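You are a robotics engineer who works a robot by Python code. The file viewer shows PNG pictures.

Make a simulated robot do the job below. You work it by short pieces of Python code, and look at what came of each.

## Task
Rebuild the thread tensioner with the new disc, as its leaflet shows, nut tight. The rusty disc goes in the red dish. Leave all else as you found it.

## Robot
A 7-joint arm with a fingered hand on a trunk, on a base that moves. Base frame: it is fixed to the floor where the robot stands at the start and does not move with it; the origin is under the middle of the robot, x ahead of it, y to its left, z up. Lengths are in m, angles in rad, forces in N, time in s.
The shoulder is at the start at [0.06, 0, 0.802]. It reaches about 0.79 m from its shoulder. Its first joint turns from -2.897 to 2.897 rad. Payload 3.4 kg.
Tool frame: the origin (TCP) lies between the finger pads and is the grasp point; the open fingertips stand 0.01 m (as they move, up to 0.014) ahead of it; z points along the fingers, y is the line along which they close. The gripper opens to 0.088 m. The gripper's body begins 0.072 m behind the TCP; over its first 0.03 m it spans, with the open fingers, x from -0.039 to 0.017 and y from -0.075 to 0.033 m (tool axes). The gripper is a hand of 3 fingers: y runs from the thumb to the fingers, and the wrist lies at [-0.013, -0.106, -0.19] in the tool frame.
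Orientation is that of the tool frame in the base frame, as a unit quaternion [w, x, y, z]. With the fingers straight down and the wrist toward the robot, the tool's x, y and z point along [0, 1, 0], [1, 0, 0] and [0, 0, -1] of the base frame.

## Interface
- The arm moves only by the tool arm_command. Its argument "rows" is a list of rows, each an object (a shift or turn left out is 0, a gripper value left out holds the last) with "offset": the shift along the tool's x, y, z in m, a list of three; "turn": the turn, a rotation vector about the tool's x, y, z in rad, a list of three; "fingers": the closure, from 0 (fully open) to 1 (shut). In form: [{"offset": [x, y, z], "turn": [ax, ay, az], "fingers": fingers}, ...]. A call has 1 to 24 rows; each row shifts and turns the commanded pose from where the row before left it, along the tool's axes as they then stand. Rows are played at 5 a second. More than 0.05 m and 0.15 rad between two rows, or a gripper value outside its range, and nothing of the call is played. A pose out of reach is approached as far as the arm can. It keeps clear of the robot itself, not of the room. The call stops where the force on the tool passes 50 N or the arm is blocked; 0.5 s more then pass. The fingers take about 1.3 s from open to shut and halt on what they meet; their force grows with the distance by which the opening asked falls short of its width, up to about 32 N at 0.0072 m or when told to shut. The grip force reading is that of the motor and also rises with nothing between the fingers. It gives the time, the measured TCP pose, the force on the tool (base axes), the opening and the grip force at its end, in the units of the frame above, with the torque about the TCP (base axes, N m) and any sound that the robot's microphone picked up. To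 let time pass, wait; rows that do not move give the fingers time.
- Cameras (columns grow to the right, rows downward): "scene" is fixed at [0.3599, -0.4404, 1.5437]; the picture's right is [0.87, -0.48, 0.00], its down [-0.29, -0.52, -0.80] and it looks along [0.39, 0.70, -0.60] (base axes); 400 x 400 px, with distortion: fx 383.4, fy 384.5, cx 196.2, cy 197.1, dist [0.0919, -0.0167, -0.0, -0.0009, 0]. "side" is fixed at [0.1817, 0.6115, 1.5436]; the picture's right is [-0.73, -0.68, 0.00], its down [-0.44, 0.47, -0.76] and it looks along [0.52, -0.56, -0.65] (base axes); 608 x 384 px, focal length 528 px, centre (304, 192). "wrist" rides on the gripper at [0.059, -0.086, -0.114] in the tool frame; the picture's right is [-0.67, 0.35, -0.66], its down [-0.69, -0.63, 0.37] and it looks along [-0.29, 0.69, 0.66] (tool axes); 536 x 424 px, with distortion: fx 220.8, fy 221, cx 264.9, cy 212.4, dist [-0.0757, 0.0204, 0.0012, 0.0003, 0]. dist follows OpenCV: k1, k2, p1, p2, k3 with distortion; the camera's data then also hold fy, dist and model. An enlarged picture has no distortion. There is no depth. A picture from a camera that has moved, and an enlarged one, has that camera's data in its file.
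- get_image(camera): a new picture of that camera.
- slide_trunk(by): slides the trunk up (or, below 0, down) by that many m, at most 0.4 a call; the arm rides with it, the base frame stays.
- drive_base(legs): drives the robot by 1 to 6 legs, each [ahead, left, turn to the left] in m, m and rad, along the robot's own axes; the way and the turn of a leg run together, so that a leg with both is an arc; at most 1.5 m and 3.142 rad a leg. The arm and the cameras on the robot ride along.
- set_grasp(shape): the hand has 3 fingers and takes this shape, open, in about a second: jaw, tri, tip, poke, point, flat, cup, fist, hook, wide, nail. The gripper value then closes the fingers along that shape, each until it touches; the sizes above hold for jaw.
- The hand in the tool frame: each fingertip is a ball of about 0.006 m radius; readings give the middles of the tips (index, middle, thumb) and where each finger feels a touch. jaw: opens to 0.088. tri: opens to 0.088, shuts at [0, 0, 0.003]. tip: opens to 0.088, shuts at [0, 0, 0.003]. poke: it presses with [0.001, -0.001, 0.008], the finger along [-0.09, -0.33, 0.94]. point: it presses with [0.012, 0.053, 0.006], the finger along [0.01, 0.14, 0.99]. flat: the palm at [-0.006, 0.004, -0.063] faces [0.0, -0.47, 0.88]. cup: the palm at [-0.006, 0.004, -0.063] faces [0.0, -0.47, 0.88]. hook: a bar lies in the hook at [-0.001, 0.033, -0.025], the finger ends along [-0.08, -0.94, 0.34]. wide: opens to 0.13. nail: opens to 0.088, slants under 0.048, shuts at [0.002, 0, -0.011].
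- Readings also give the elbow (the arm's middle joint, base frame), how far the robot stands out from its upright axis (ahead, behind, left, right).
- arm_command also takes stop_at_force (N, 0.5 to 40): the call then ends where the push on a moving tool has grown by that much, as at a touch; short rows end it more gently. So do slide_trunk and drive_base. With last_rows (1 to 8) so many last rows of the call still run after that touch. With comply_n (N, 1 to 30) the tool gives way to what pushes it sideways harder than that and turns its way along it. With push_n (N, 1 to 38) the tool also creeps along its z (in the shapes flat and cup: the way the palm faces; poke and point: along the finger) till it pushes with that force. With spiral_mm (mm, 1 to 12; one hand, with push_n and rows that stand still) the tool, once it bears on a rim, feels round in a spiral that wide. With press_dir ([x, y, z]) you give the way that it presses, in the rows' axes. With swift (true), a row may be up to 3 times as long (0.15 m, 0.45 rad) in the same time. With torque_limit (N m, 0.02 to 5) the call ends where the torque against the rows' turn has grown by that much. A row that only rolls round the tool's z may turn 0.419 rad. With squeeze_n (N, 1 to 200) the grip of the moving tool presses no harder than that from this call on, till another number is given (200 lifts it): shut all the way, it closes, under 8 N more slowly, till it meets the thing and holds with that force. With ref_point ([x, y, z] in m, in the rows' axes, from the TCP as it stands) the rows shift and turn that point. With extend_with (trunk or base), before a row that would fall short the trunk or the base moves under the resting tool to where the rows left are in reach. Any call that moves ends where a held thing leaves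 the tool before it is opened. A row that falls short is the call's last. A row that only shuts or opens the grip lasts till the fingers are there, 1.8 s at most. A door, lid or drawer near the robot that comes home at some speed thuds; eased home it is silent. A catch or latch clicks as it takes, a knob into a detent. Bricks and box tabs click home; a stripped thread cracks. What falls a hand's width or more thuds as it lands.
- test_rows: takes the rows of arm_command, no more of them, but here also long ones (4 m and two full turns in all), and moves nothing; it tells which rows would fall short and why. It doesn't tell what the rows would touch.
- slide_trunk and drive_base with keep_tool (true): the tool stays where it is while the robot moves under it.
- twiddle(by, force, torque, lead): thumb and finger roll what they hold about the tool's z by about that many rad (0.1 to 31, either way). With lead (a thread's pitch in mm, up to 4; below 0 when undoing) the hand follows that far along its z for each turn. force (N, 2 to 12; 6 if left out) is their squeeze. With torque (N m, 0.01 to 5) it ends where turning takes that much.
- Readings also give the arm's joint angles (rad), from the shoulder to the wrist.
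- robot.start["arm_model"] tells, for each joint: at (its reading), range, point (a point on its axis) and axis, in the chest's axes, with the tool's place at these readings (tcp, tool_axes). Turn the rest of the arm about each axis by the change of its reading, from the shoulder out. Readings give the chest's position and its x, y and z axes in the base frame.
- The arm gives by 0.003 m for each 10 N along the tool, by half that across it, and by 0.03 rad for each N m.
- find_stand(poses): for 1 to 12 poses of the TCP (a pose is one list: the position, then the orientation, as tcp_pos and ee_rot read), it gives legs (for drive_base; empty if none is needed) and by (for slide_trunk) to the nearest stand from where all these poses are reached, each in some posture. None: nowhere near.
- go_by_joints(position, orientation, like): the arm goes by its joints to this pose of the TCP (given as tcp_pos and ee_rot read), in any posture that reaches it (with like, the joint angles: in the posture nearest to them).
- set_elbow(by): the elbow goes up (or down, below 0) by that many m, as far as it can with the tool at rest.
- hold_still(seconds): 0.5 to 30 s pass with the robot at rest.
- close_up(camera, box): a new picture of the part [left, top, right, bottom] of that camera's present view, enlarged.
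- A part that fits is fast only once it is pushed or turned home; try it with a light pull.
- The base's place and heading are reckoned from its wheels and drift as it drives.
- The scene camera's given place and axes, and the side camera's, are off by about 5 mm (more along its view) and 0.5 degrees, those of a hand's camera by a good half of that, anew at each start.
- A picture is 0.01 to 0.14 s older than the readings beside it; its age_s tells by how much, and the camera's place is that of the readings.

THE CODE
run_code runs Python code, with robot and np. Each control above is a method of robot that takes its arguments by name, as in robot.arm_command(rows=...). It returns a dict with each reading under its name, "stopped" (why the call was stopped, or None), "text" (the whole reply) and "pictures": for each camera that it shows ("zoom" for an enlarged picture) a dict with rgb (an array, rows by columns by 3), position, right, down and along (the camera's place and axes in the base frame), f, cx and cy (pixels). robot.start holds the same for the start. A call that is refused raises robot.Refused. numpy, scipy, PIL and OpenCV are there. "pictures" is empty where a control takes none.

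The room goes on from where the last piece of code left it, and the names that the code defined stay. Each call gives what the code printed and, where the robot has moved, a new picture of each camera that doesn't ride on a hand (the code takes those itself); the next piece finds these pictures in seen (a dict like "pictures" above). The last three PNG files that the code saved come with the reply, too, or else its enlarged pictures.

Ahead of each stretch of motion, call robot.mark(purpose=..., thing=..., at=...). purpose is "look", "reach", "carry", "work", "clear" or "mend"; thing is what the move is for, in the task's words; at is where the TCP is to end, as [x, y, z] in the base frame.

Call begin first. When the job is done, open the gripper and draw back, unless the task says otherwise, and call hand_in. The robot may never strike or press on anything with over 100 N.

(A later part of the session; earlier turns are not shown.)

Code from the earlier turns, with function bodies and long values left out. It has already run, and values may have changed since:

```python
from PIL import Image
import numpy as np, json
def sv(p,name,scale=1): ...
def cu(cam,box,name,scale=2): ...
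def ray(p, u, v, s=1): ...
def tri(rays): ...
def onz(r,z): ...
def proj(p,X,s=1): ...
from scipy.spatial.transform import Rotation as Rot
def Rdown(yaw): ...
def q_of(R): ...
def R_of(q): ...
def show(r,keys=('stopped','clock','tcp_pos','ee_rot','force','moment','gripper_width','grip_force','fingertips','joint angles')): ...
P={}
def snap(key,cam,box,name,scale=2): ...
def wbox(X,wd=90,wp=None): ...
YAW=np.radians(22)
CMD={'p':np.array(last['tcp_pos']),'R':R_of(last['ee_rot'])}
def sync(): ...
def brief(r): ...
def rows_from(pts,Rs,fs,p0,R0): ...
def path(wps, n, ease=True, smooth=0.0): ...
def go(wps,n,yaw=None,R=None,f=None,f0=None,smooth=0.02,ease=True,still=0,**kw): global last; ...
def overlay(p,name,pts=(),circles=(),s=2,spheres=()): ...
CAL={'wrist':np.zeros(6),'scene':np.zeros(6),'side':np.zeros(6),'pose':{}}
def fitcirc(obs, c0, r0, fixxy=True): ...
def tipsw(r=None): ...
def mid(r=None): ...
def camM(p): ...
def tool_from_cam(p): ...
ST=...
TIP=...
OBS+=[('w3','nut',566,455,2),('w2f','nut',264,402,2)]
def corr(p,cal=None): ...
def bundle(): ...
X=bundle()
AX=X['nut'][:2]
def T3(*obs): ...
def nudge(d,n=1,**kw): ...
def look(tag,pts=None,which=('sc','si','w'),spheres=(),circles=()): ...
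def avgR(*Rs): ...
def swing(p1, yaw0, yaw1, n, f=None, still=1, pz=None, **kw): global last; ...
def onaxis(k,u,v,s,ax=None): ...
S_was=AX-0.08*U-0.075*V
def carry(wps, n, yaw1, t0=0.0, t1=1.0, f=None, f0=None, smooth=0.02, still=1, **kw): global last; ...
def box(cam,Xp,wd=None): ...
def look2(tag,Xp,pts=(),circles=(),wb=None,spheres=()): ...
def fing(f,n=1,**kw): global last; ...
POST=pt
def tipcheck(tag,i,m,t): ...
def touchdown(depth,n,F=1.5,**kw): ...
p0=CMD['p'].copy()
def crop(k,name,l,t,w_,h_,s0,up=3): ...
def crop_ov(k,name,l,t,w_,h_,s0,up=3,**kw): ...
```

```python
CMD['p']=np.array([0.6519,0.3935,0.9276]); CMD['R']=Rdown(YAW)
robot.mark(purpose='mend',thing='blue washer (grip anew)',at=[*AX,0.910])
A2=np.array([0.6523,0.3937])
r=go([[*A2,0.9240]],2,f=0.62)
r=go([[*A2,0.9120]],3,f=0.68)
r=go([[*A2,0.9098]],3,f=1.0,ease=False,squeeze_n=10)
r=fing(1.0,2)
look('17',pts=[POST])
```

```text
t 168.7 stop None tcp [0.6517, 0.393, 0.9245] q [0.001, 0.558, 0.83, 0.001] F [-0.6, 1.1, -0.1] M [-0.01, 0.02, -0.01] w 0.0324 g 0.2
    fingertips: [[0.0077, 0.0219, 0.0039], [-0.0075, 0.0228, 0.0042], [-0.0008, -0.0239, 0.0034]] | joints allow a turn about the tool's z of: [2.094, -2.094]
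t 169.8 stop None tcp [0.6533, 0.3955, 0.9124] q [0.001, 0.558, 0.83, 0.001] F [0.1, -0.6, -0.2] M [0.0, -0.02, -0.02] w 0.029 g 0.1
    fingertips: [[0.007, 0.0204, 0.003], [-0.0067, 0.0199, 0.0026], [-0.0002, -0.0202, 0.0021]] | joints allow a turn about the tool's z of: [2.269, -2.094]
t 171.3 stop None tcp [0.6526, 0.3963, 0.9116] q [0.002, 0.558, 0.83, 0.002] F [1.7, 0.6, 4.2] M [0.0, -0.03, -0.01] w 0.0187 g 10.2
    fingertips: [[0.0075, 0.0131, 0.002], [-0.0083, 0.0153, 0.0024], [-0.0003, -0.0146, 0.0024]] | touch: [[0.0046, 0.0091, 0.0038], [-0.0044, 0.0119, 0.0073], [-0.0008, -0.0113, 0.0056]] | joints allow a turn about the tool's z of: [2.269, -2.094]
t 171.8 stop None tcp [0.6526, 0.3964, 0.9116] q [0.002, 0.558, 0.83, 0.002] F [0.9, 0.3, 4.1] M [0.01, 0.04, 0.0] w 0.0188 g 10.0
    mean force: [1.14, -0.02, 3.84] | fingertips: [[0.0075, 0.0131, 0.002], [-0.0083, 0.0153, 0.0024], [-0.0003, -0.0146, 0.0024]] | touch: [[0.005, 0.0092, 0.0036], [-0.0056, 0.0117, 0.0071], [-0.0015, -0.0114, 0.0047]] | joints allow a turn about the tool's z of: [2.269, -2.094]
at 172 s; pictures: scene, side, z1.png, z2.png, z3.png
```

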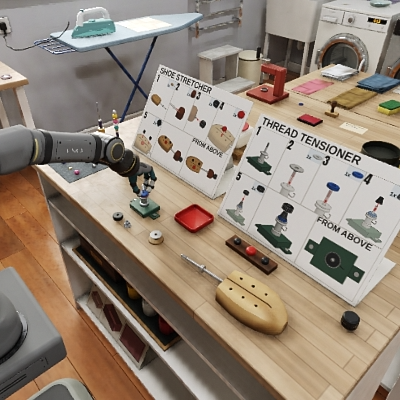

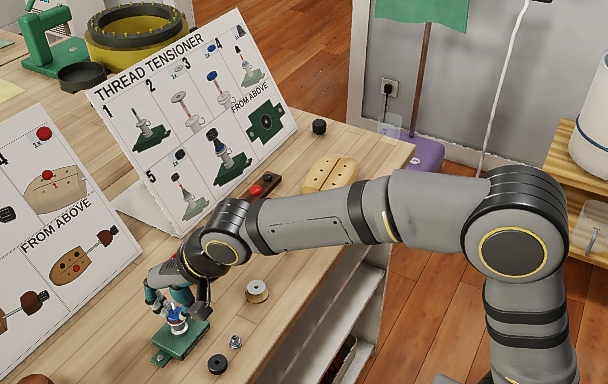

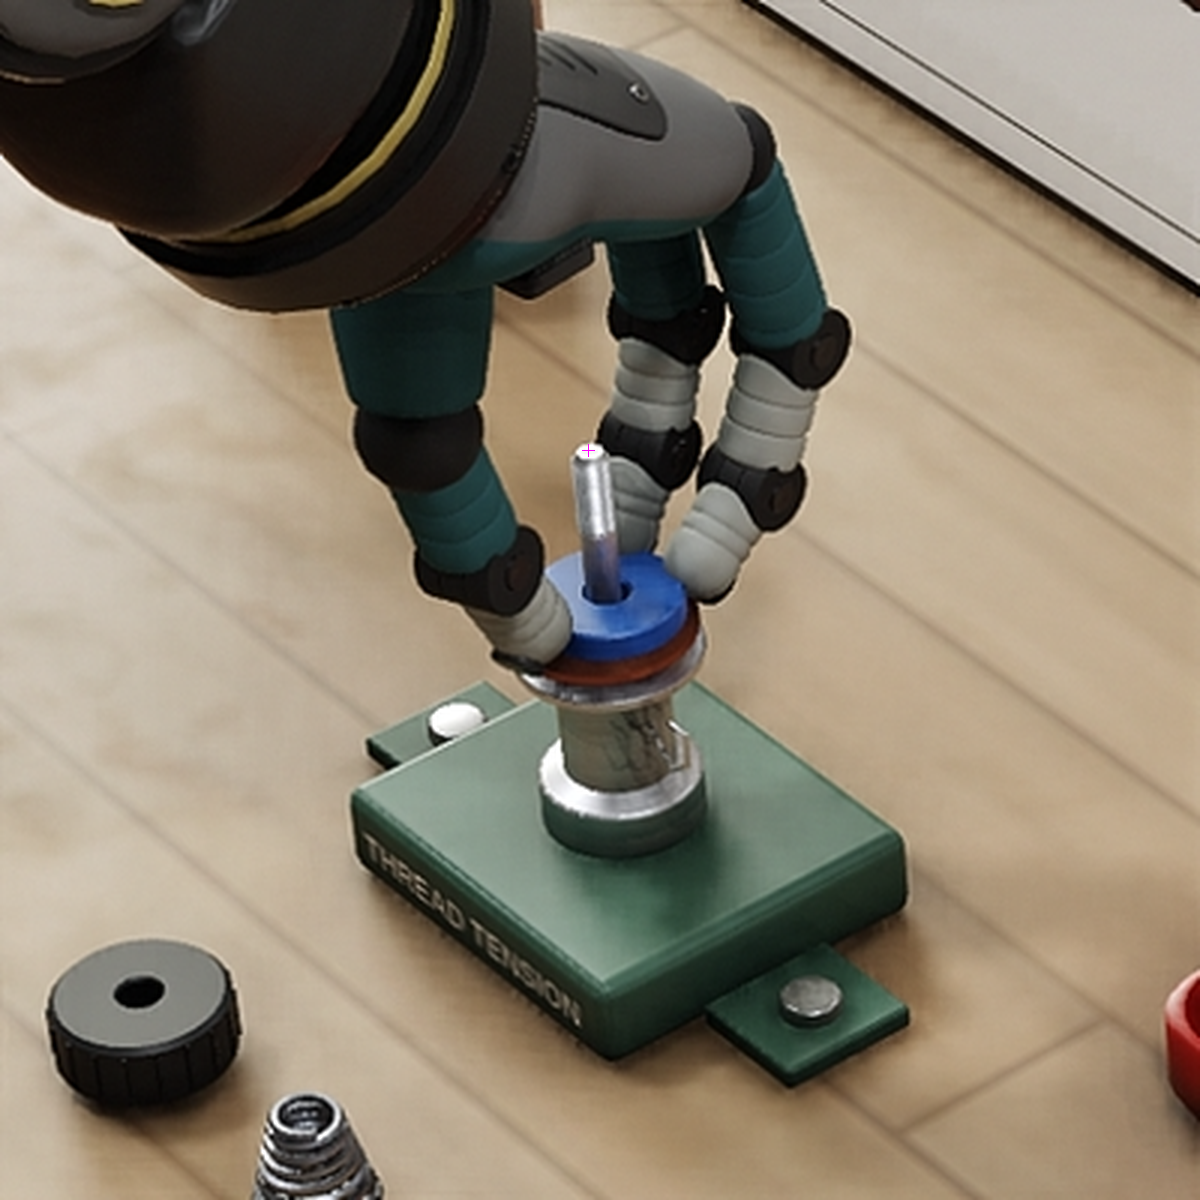

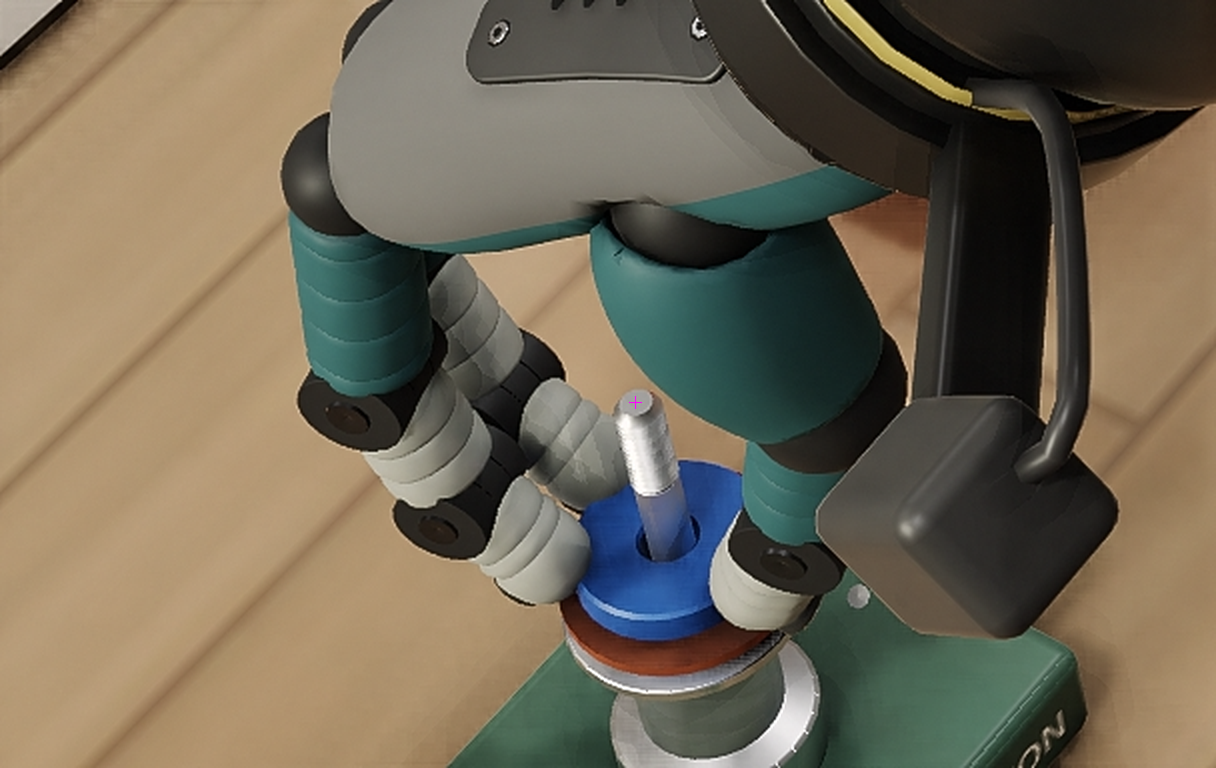

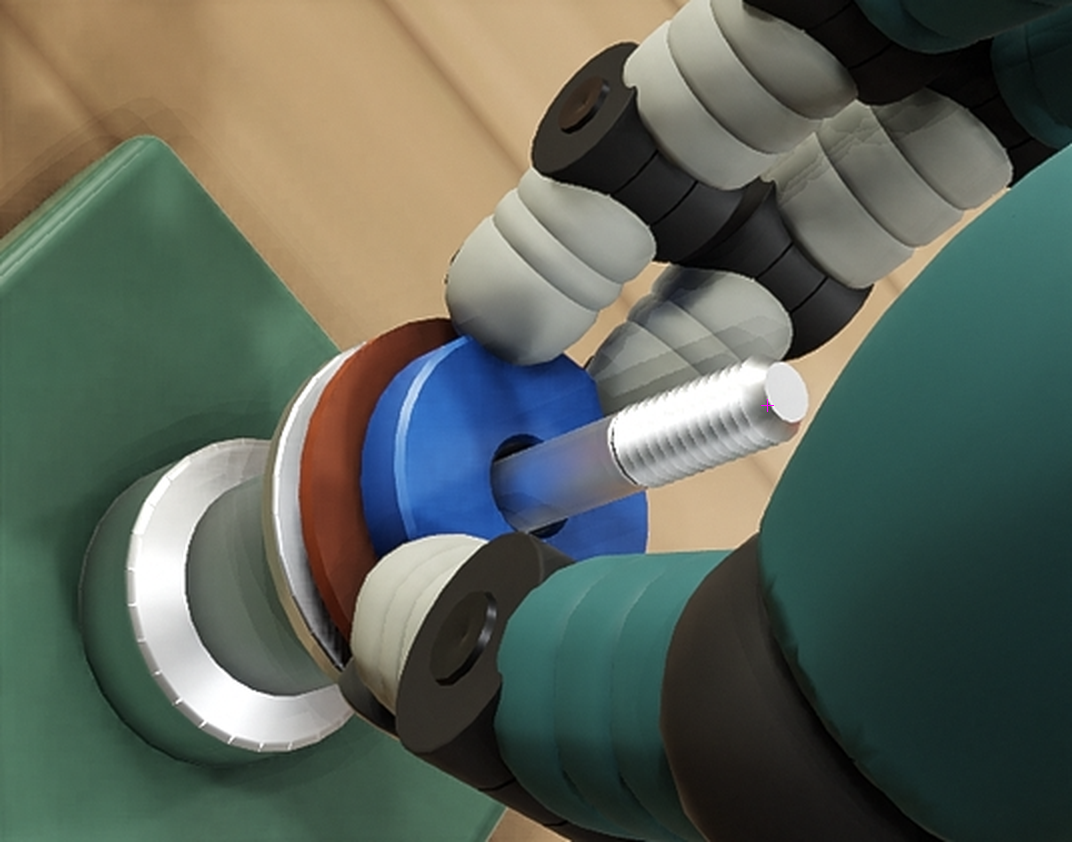

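```python
Tt=tipcheck('17',(630,535,543,557),(700,564,593,466),(540,626,760,581))
print('washer',T3(('sc17',606,592,3),('si17',668,538,2)))
crop('sc17','z1.png',420,420,390,330,3); crop('si17','z2.png',460,380,400,330,2)
```

```text
index [0.662  0.4052 0.909 ] [0.01 0.01] rel axis (tool x,y) mm [ 7.7 13.4]
middle [0.6687 0.3929 0.9091] [0.18 0.18] rel axis (tool x,y) mm [-6.2 15. ]
thumb [0.6401 0.3891 0.9093] [0.47 0.47] rel axis (tool x,y) mm [  1.1 -13. ]
true tcp [0.6525 0.3944 0.9114] cmd [0.6523 0.3937 0.9098] diff [0.2 0.7 1.6]
washer (array([0.653 , 0.393 , 0.9092]), array([0.08, 0.08]))
at 172 s; pictures: z1.png, z2.png
```

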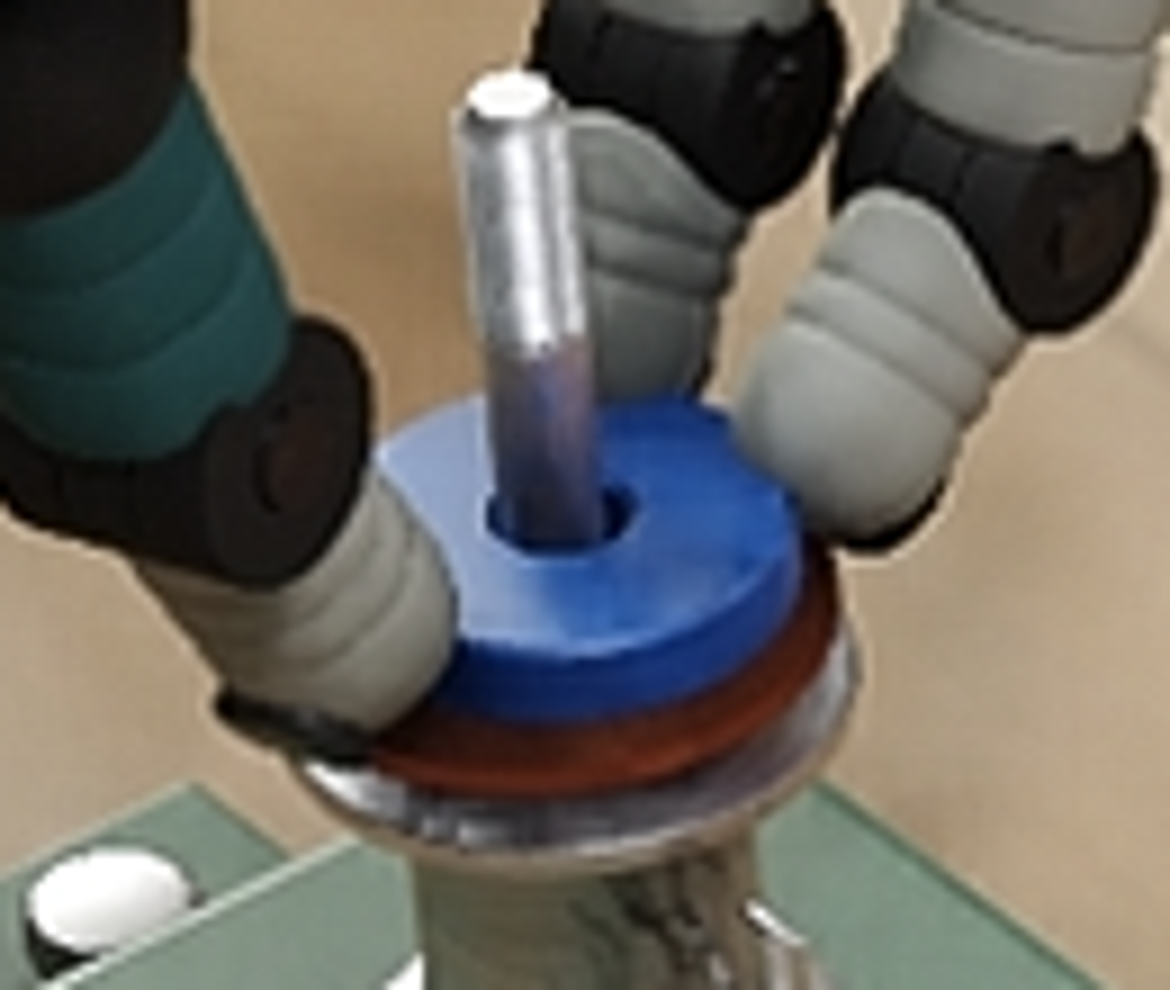

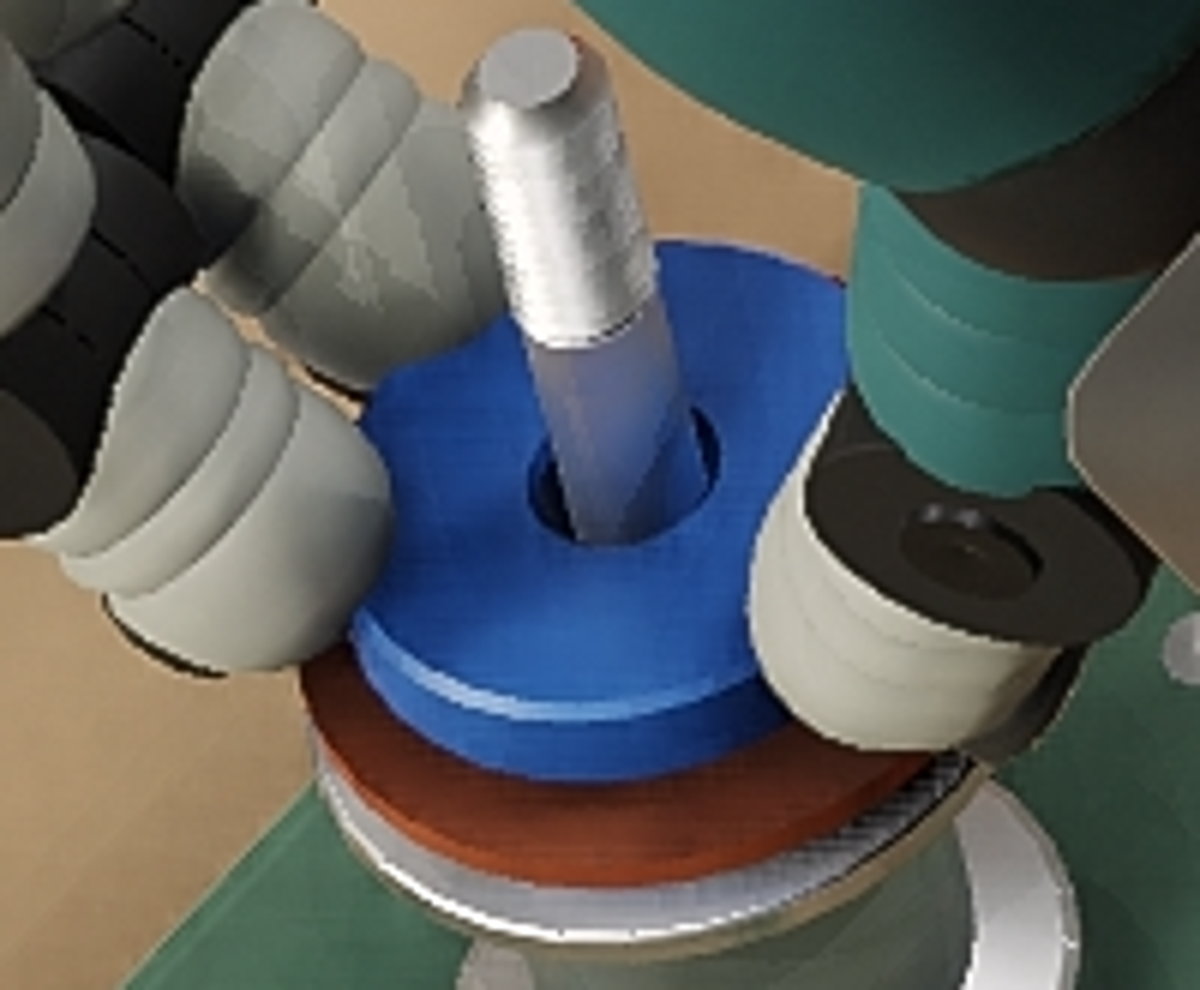

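```python
r=fing(1.0,1,squeeze_n=5)
r=nudge([0.0001,-0.0008,0.0065],4)
look('18',pts=[POST])
```

```text
t 172.6 stop None tcp [0.6527, 0.3963, 0.9115] q [0.002, 0.558, 0.83, 0.002] F [2.2, 0.6, 4.2] M [-0.03, 0.0, 0.01] w 0.0186 g 5.5
    mean force: [0.6, -0.01, 3.72] | fingertips: [[0.0071, 0.0126, 0.0034], [-0.0083, 0.0153, 0.0024], [0.0004, -0.0154, 0.0022]] | touch: [[0.005, 0.0085, 0.0043], [-0.0065, 0.0114, 0.0076], [-0.0012, -0.0105, 0.0038]] | joints allow a turn about the tool's z of: [2.269, -2.094]
t 174.0 stop None tcp [0.6513, 0.3941, 0.9169] q [0.001, 0.558, 0.83, 0.001] F [0.0, 0.4, -1.0] M [0.01, -0.02, -0.04] w 0.0173 g 3.2
    fingertips: [[0.0071, 0.0127, 0.0034], [-0.0082, 0.0126, 0.0025], [-0.0001, -0.0122, 0.0006]] | joints allow a turn about the tool's z of: [2.269, -2.094]
at 174 s; pictures: scene, side, z1.png, z2.png, z3.png
```

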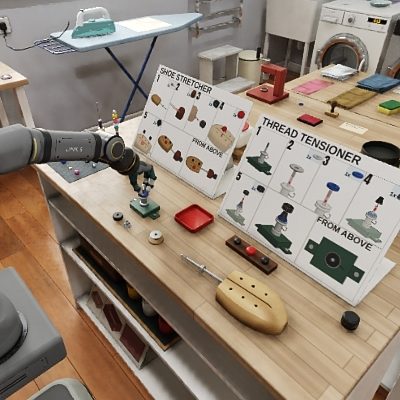

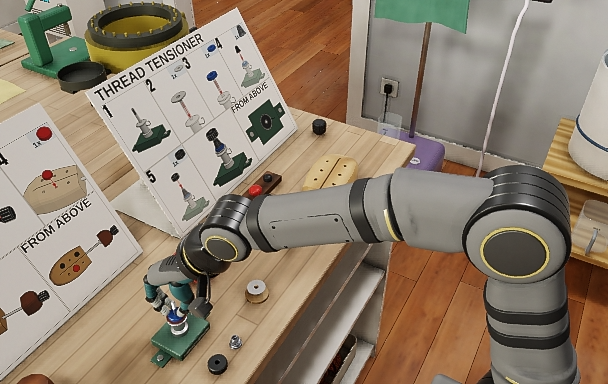

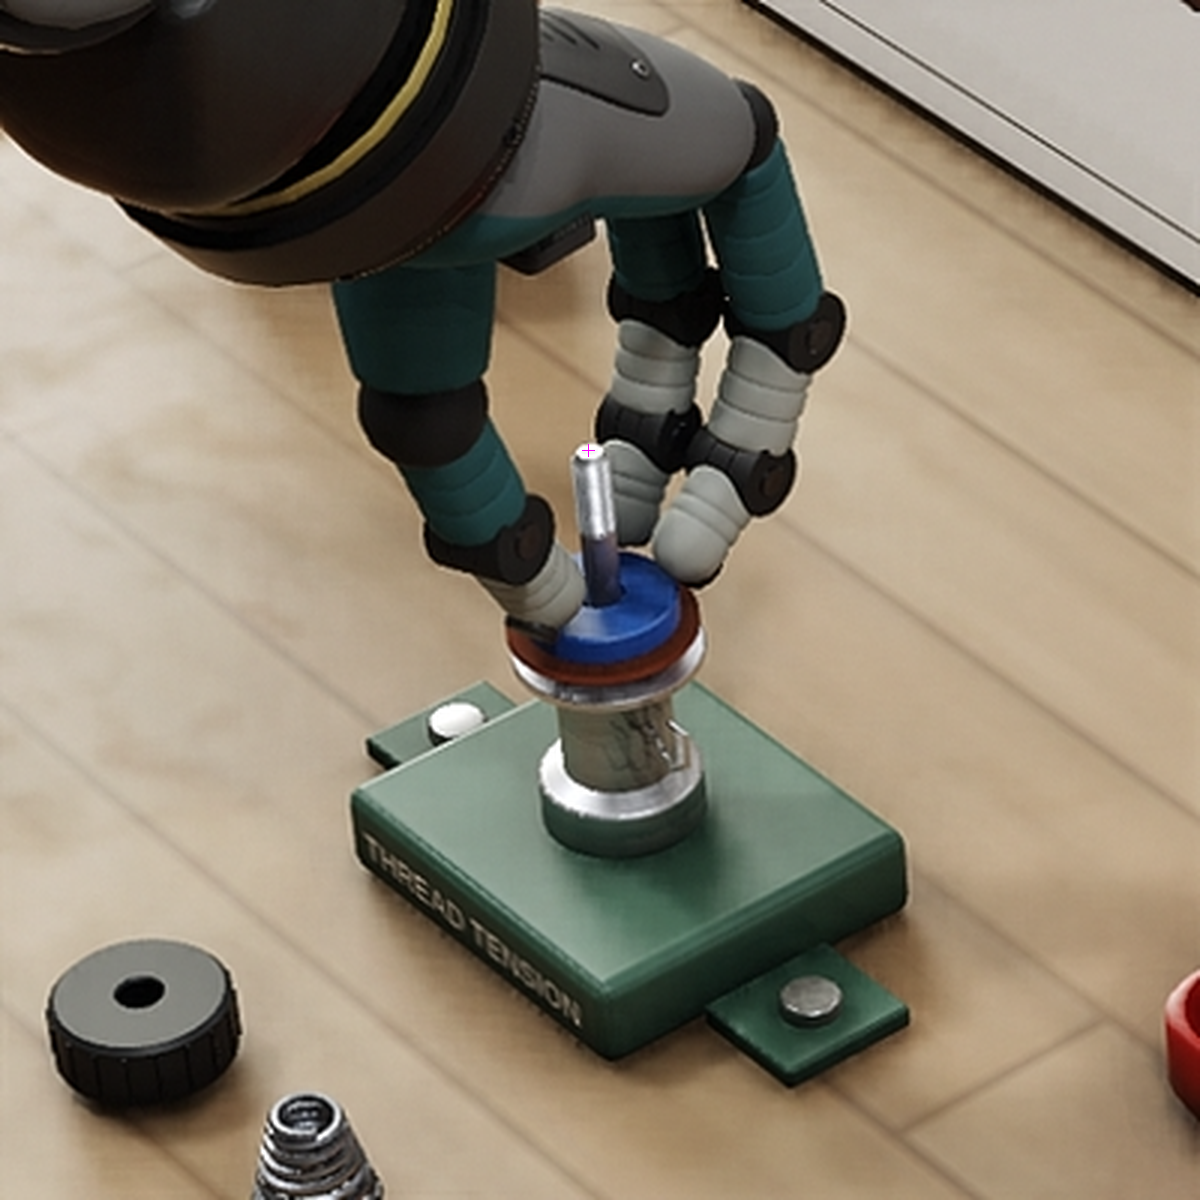

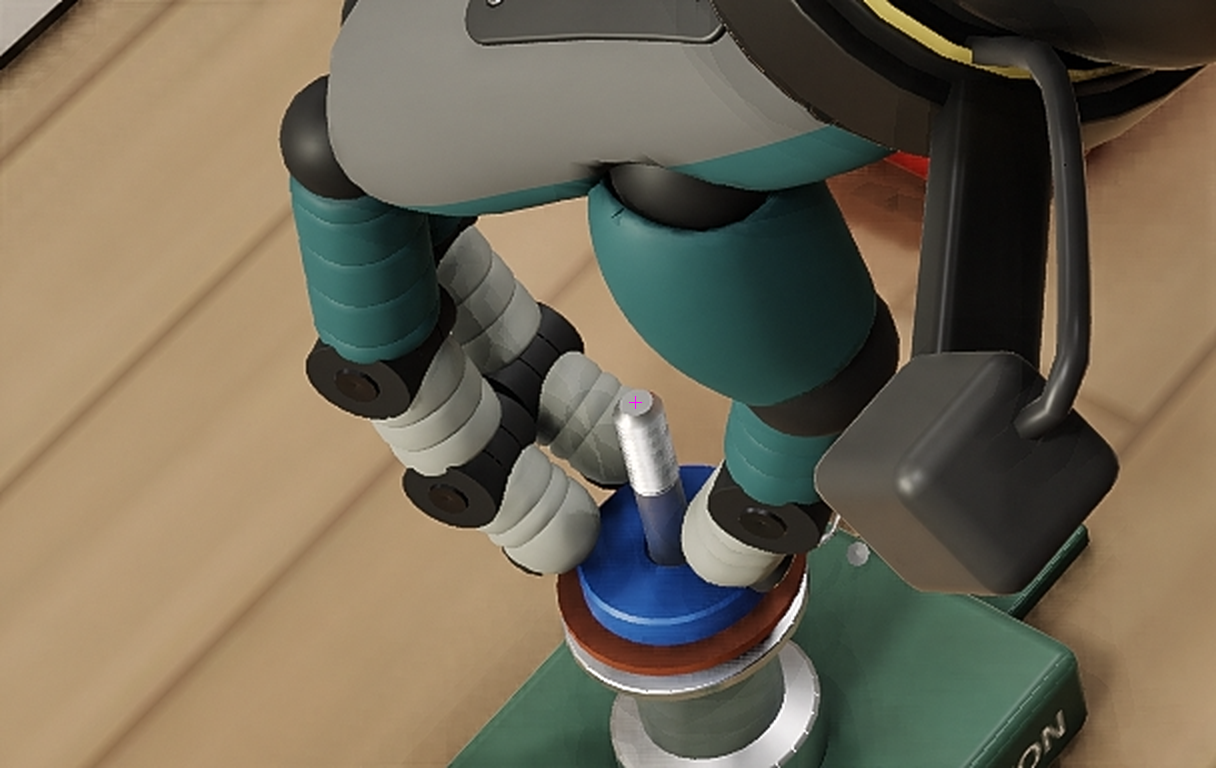

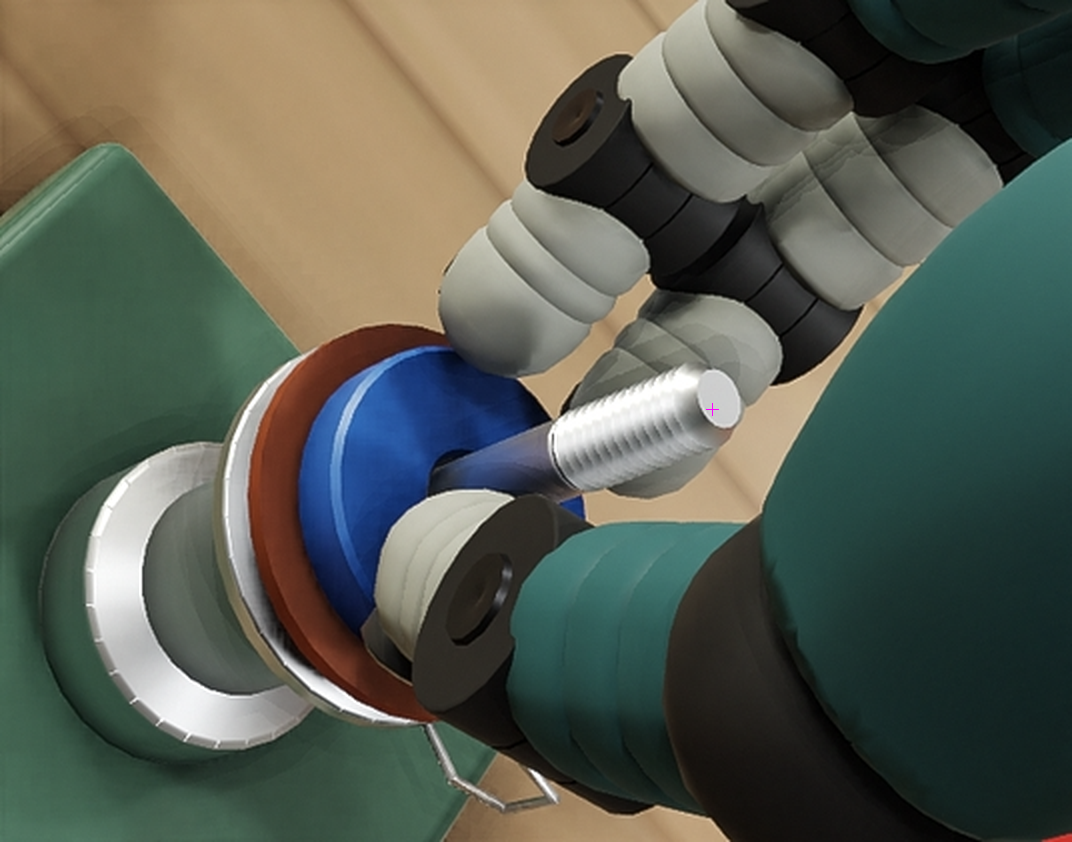

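```python
robot.mark(purpose='mend',thing='blue washer (change to the nail pinch)',at=[*AX,0.953])
r=go([[AX[0],AX[1]+0.0002,0.953]],4,f=0.55)
last=robot.set_grasp(shape='nail'); brief(last)
r=go([[AX[0],AX[1]+0.0002,0.940]],6,f=0.62,f0=0.0,still=1)
look('19',pts=[POST])
```

```text
t 175.7 stop None tcp [0.6517, 0.3944, 0.9517] q [0.001, 0.558, 0.83, 0.001] F [0.6, 0.5, 0.8] M [0.04, 0.01, -0.01] w 0.0382 g 0.0
    fingertips: [[0.0074, 0.0257, 0.0032], [-0.0085, 0.0259, 0.0028], [-0.0001, -0.0256, 0.0031]] | joints allow a turn about the tool's z of: [2.094, -1.92]
t 176.6 stop None tcp [0.6519, 0.3945, 0.9517] q [0.001, 0.558, 0.83, 0.001] F [0.7, 0.0, 0.9] M [-0.01, 0.01, 0.01] w 0.0882 g 0.0
    fingertips: [[0.0002, 0.0492, 0.0019], [-0.0071, -0.0033, -0.0385], [0.0001, -0.0501, 0.0016]]
t 178.6 stop None tcp [0.6508, 0.3928, 0.9392] q [0.001, 0.558, 0.83, 0.001] F [0.2, 0.2, -0.9] M [0.0, -0.01, 0.06] w 0.0354 g 3.6
    fingertips: [[0.0006, 0.0226, -0.0108], [-0.008, -0.0039, -0.0397], [-0.0001, -0.0236, -0.0119]] | joints allow a turn about the tool's z of: [2.094, -2.094]
at 179 s; pictures: scene, side, z1.png, z2.png, z3.png
```

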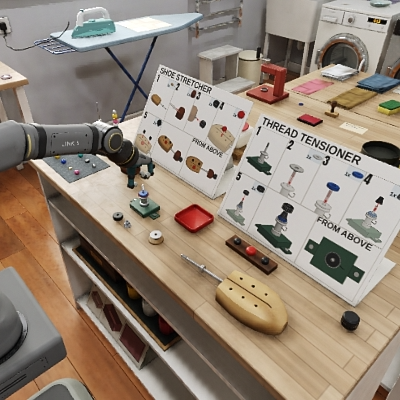

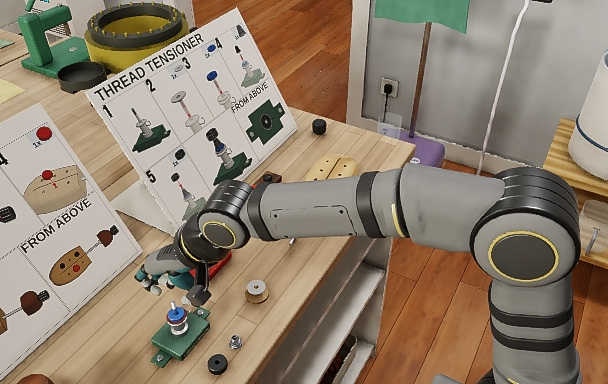

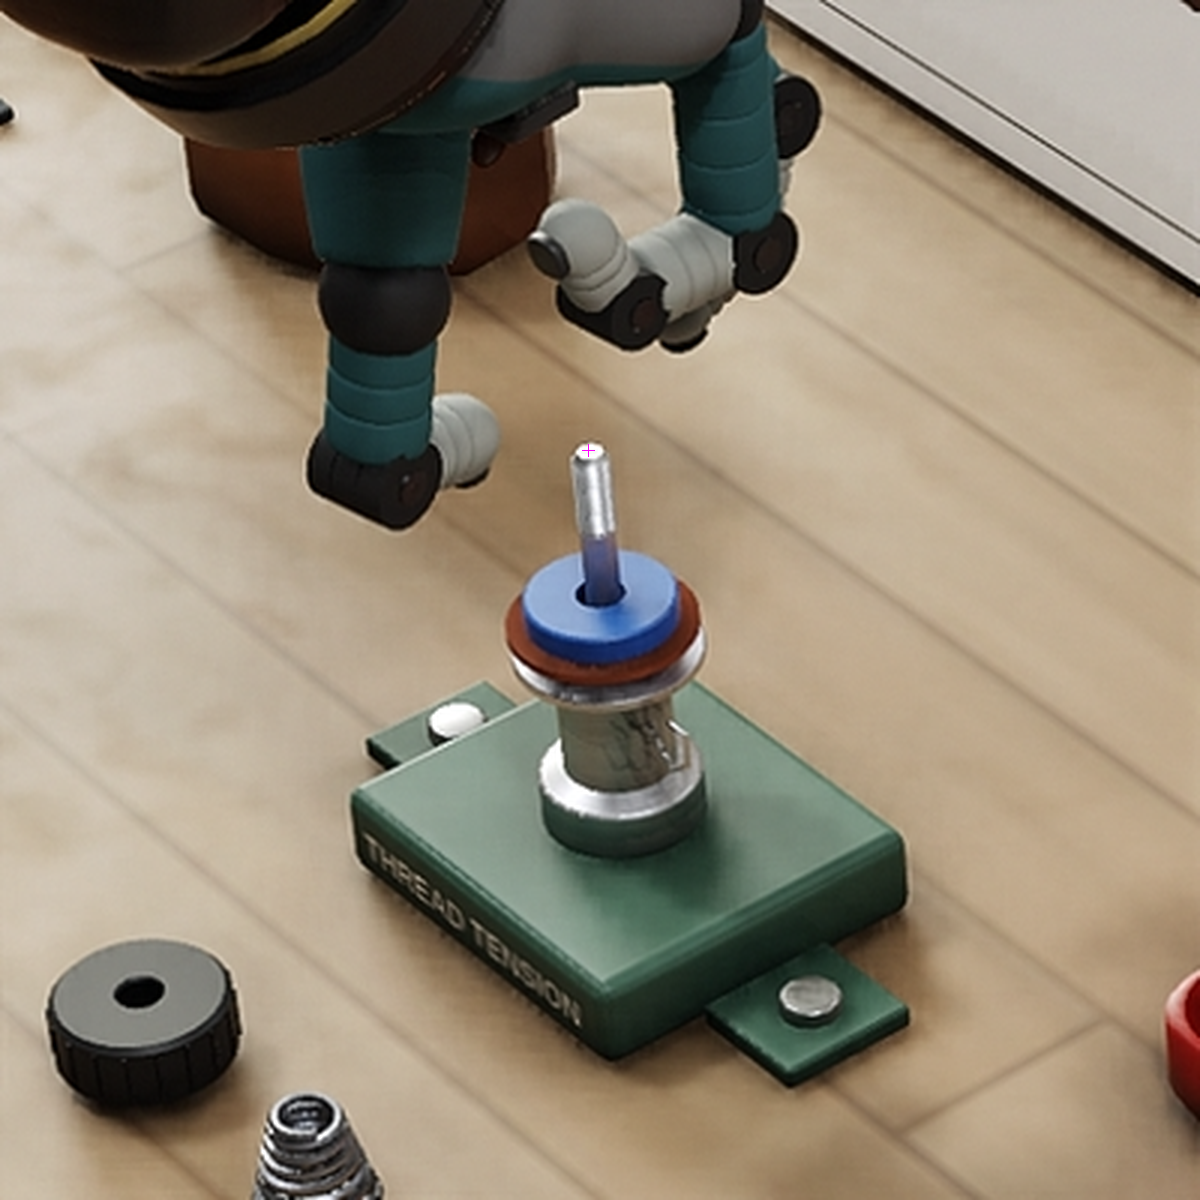

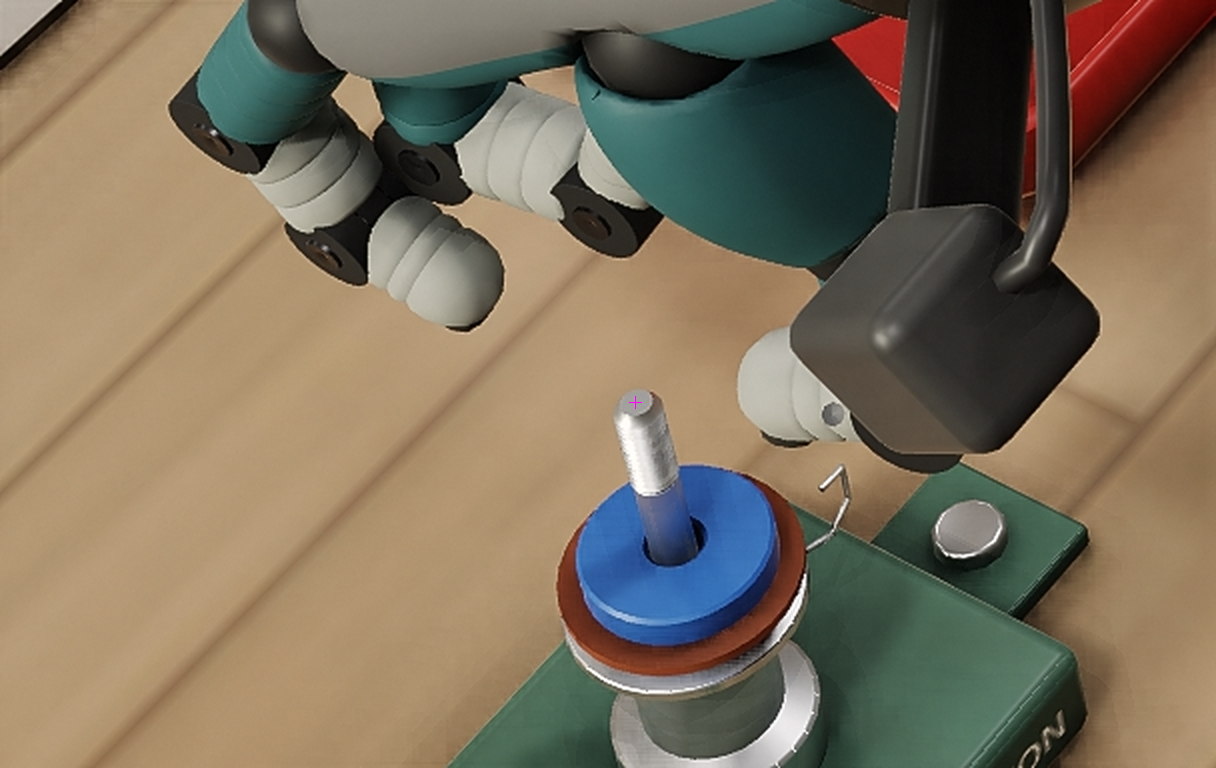

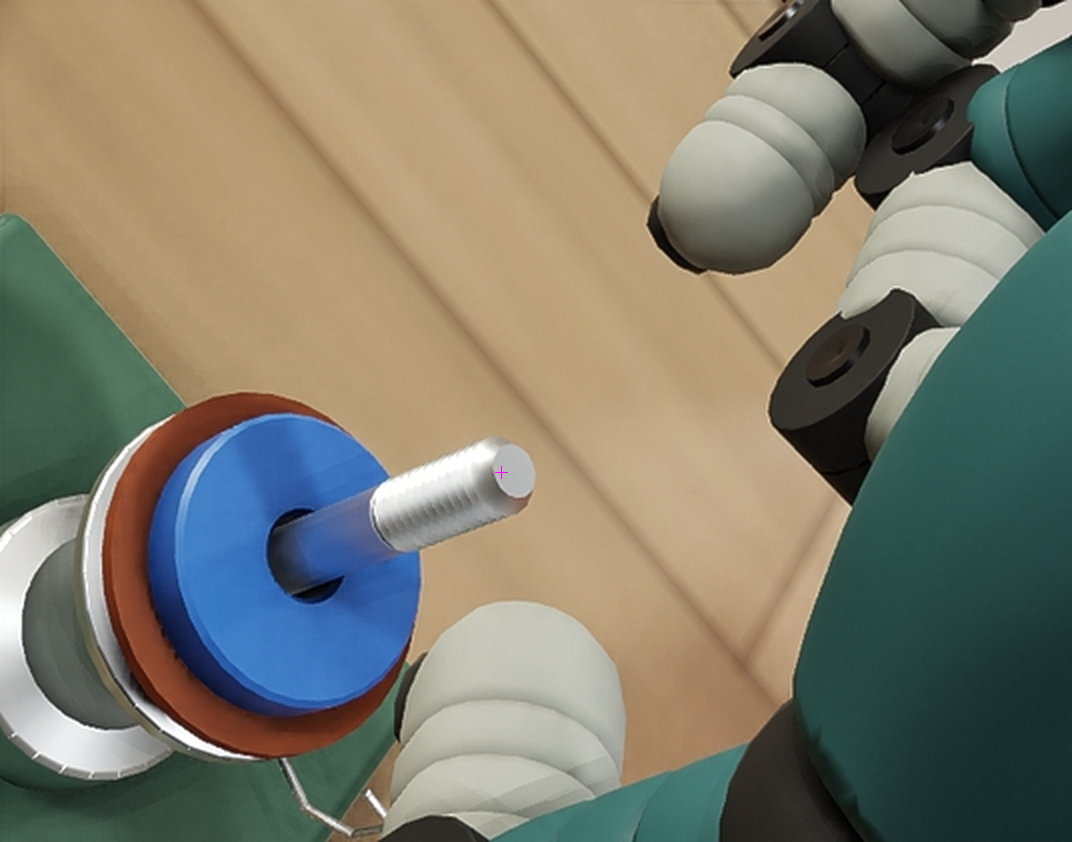

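```python
ST['w19']=dict(tcp=np.array(last['tcp_pos']),q=last['ee_rot'],ft=np.array(last['fingertips']),pic='w19'); P['w19']['pose']='w19'
OBS+=[('w19','post',514,472,2),('sc19','post',590,450,3),('si19','post',636,403,2)]
TIP+=[('sc19','w19',2,462,432,3),('si19','w19',2,790,380,2),('si19','w19',0,455,278,2),('w19','w19',0,736,197,2),('w19','w19',2,515,710,2),('sc19','w19',1,578,237,3)]
OBS+=[('w19','wash',305,555,2),('sc19','wash',600,593,3),('si19','wash',674,540,2)]
Xold=dict(X); X=bundle()
T,R=CAL['tool']['w19']
def intool(*obs):
    q,e=T3(*obs); return np.round(1000*R.T@(q-T),1),e
print('index ball',intool(('si19',455,278,2),('w19',736,197,2)))
print('thumb ball',intool(('sc19',462,432,3),('si19',790,380,2),('w19',515,710,2)))
print('knuckle +x cap',intool(('w19',836,355,2),('si19',588,223,2)))
print('index dip cap',intool(('w19',780,15,2),('si19',319,254,2)))
print('index nail',intool(('w19',665,250,2),('si19',468,330,2),('sc19',672,349,3)))
print('thumb nail',intool(('w19',415,662,2),('si19',766,438,2)))
crop('w19','z1.png',600,40,400,330,2); crop('si19','z2.png',270,160,600,330,2,up=2); crop('sc19','z3.png',300,240,480,330,3,up=2)
```

```text
disc [0.6272 0.2583 0.8714]
j1 [0.6651 0.3176 0.8509]
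j2 [0.6223 0.3078 0.851 ]
j3 [0.7037 0.327  0.851 ]
lf [0.8221 0.2671 0.8532]
nut [0.6524 0.393  0.9421]
post [0.6525 0.3928 0.936 ]
sL [0.6415 0.4388 0.8574]
sR [0.6633 0.347  0.8573]
wash [0.6518 0.3928 0.9094]
wrist [-0.0006  0.0005 -0.0006  0.0017 -0.0068  0.002 ]
scene [-0.002  -0.0082 -0.0016 -0.0093  0.0026 -0.0011]
side [ 0.0007 -0.0027 -0.0003  0.0048 -0.0097 -0.0038]
w0 [0.4381 0.0085 1.111 ] tcp-true [-2.3779 -5.0661 -0.5093] cam-true [-2.2897 -4.6912  0.5262] tilt [ 0.0001 -0.0015]
w1 [0.5807 0.2963 1.1098] tcp-true [ 0.1466 -0.0534  0.51  ] cam-true [ 0.0311  0.071  -0.7966] tilt [ 0.0016 -0.0012]
w19 [0.6514 0.3933 0.9401] tcp-true [-0.5767 -0.5498 -0.8616] cam-true [ 0.1753 -0.0509  0.8939] tilt [0.0024 0.0002]
w2 [0.65   0.3902 0.9753] tcp-true [ 0.4365 -0.046  -0.4021] cam-true [0.8971 0.2733 0.396 ] tilt [0.0036 0.0024]
w3 [0.6525 0.3935 0.9391] tcp-true [-0.3762  1.0432 -0.6825] cam-true [-0.5733 -0.2844  1.4998] tilt [-0.0024 -0.0063]
cost 24.566227965559737 worst [(('w0d', 'j2', 122), 1.9), (('sc19', 'w19', 2), 1.5), (('sc2', 'w2', 0), 1.5), (('sc3', 'w3', 2), 1.5), (('sc_t', 'sL', 280), 1.3)]
index ball (array([  0.8,  21.7, -11.9]), array([0.17, 0.17]))
thumb ball (array([ -0.2, -23.6, -12. ]), array([0.46, 0.04, 0.43]))
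knuckle +x cap (array([ -2.6,   2.6, -26.4]), array([0.12, 0.12]))
index dip cap (array([  5.6,  36.9, -14.9]), array([0.08, 0.08]))
index nail (array([ 0.6, 21. , -3.1]), array([1.07, 0.99, 0.23]))
thumb nail (array([  4. , -21.9,  -5.2]), array([0.14, 0.14]))
at 179 s; pictures: z1.png, z2.png, z3.png
```

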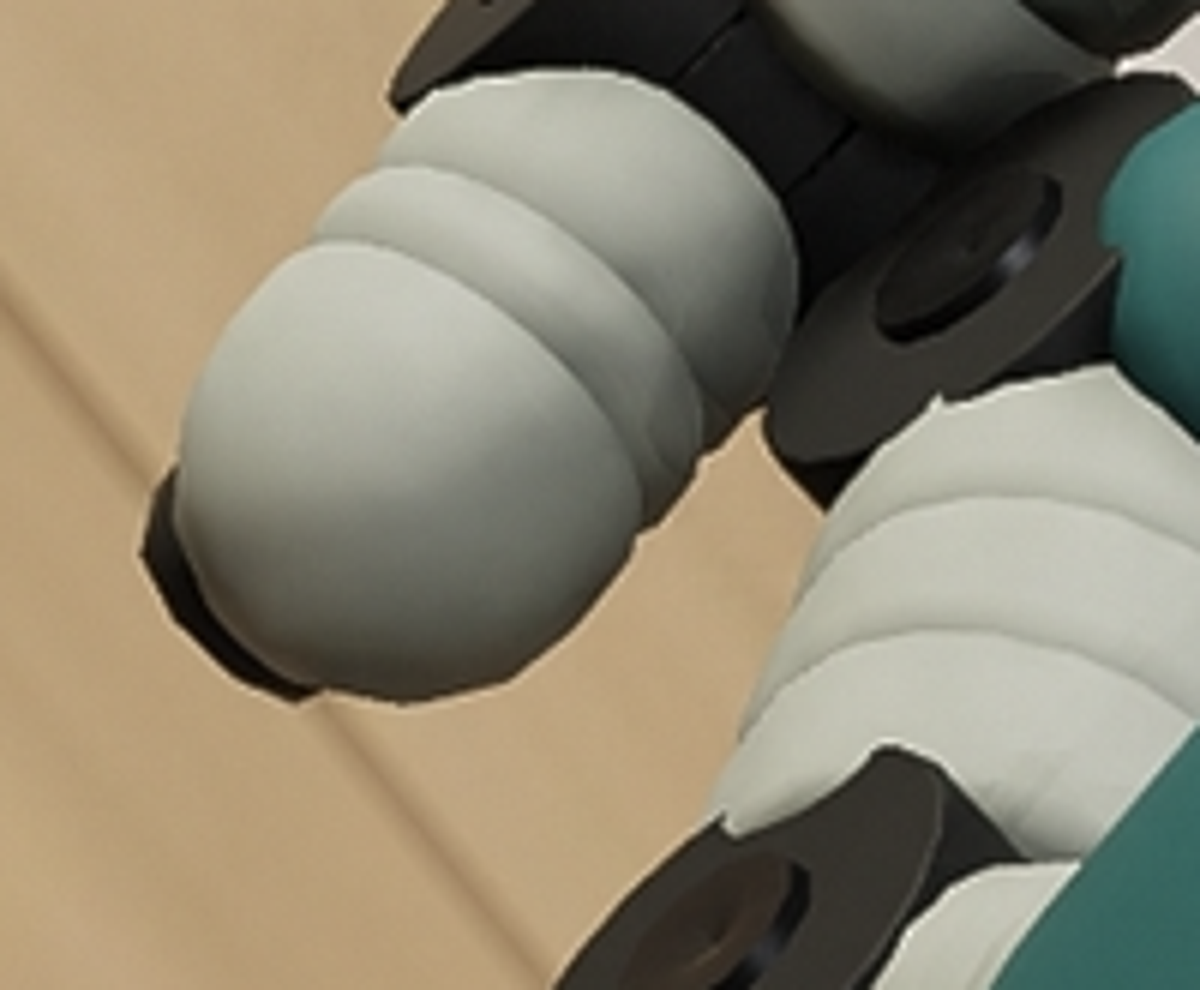

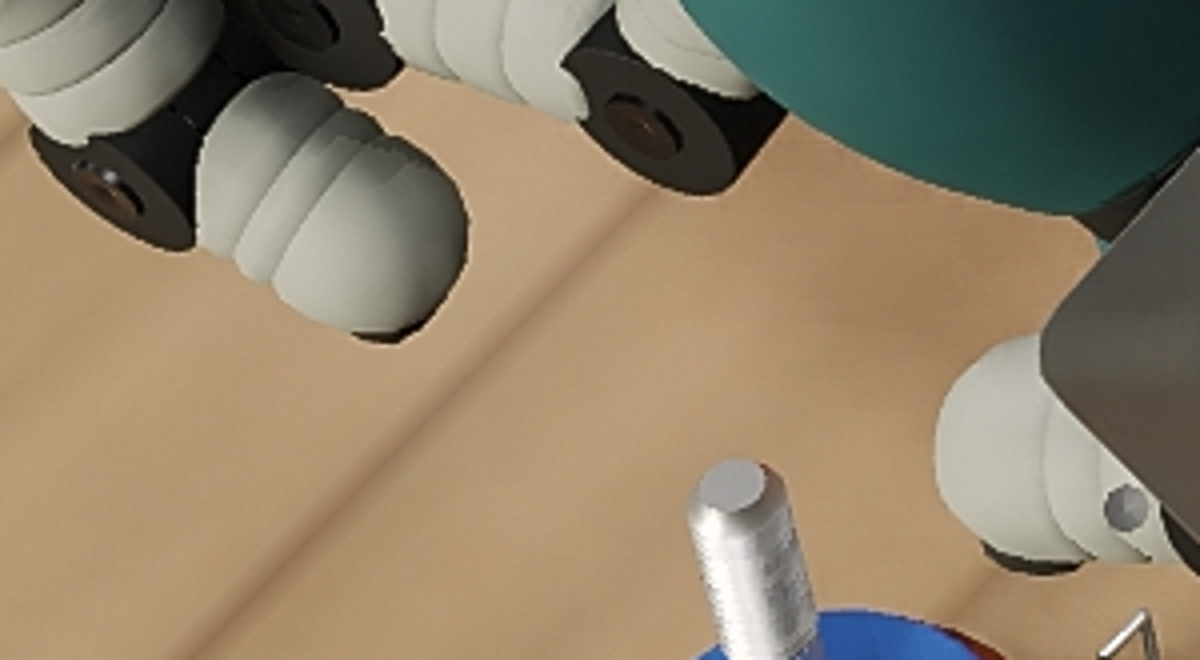

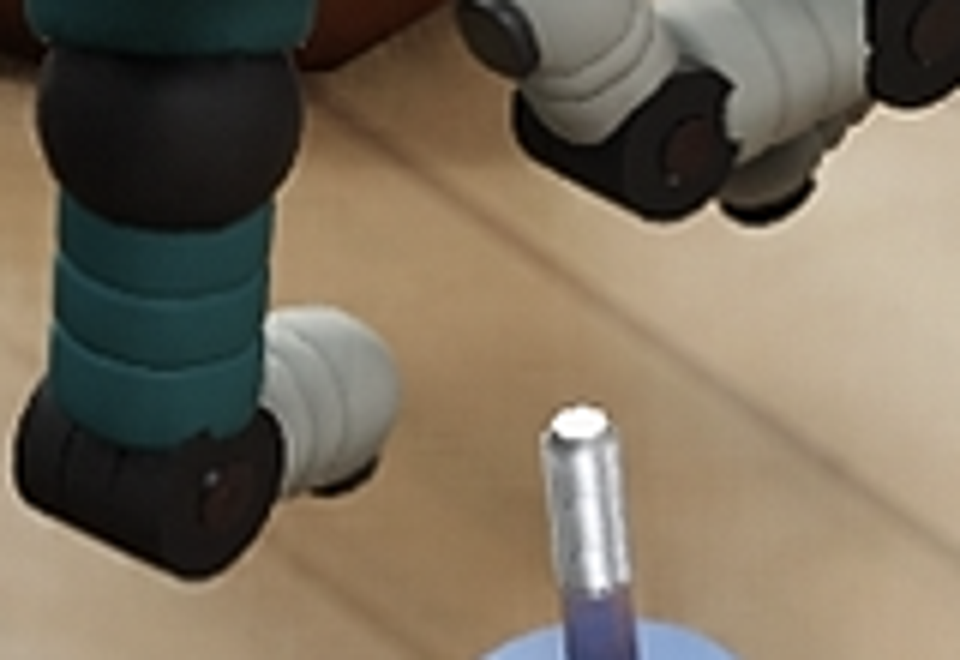

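```python
AX=(X['nut'][:2]+X['post'][:2])/2; POST=np.r_[AX,0.936]
CMD['p']=(T+np.array([0.6525,0.3932,0.940]))/2; CMD['p'][2]=T[2]
RT=Rdown(YAW)@Rot.from_rotvec([0,0.105,0]).as_matrix()
NAIL=np.array([0.0003,-0.0007,-0.0050])
def tcp_for(Xn,R=RT,N=NAIL): return np.array(Xn)-R@N
tgt=tcp_for(np.r_[AX,0.9060]); print(tgt)
robot.mark(purpose='mend',thing='blue washer (grip anew with the nails)',at=list(tgt))
r=go([tgt+[0,0,0.024]],3,R=RT,f=0.66)
r=go([tgt],5,still=1,stop_at_force=4)
look('20',pts=[POST])
```

```text
[0.653  0.3934 0.901 ]
t 179.8 stop None tcp [0.6536, 0.394, 0.926] q [-0.041, 0.557, 0.829, 0.03] F [-0.9, 0.8, 0.0] M [0.0, 0.0, -0.02] w 0.0313 g 0.0
    fingertips: [[0.0008, 0.0212, -0.0106], [-0.0075, -0.0028, -0.0391], [0.0012, -0.0218, -0.0116]] | joints allow a turn about the tool's z of: [2.094, -2.094]
t 181.2 stop None tcp [0.6542, 0.3949, 0.9004] q [-0.041, 0.557, 0.829, 0.03] F [-0.1, 0.0, -0.9] M [0.02, 0.05, 0.0] w 0.0313 g 0.1
    fingertips: [[0.0008, 0.0212, -0.0106], [-0.0075, -0.0028, -0.0391], [0.0012, -0.0218, -0.0116]] | joints allow a turn about the tool's z of: [2.269, -2.094]
at 181 s; pictures: scene, side, z1.png, z2.png, z3.png
```

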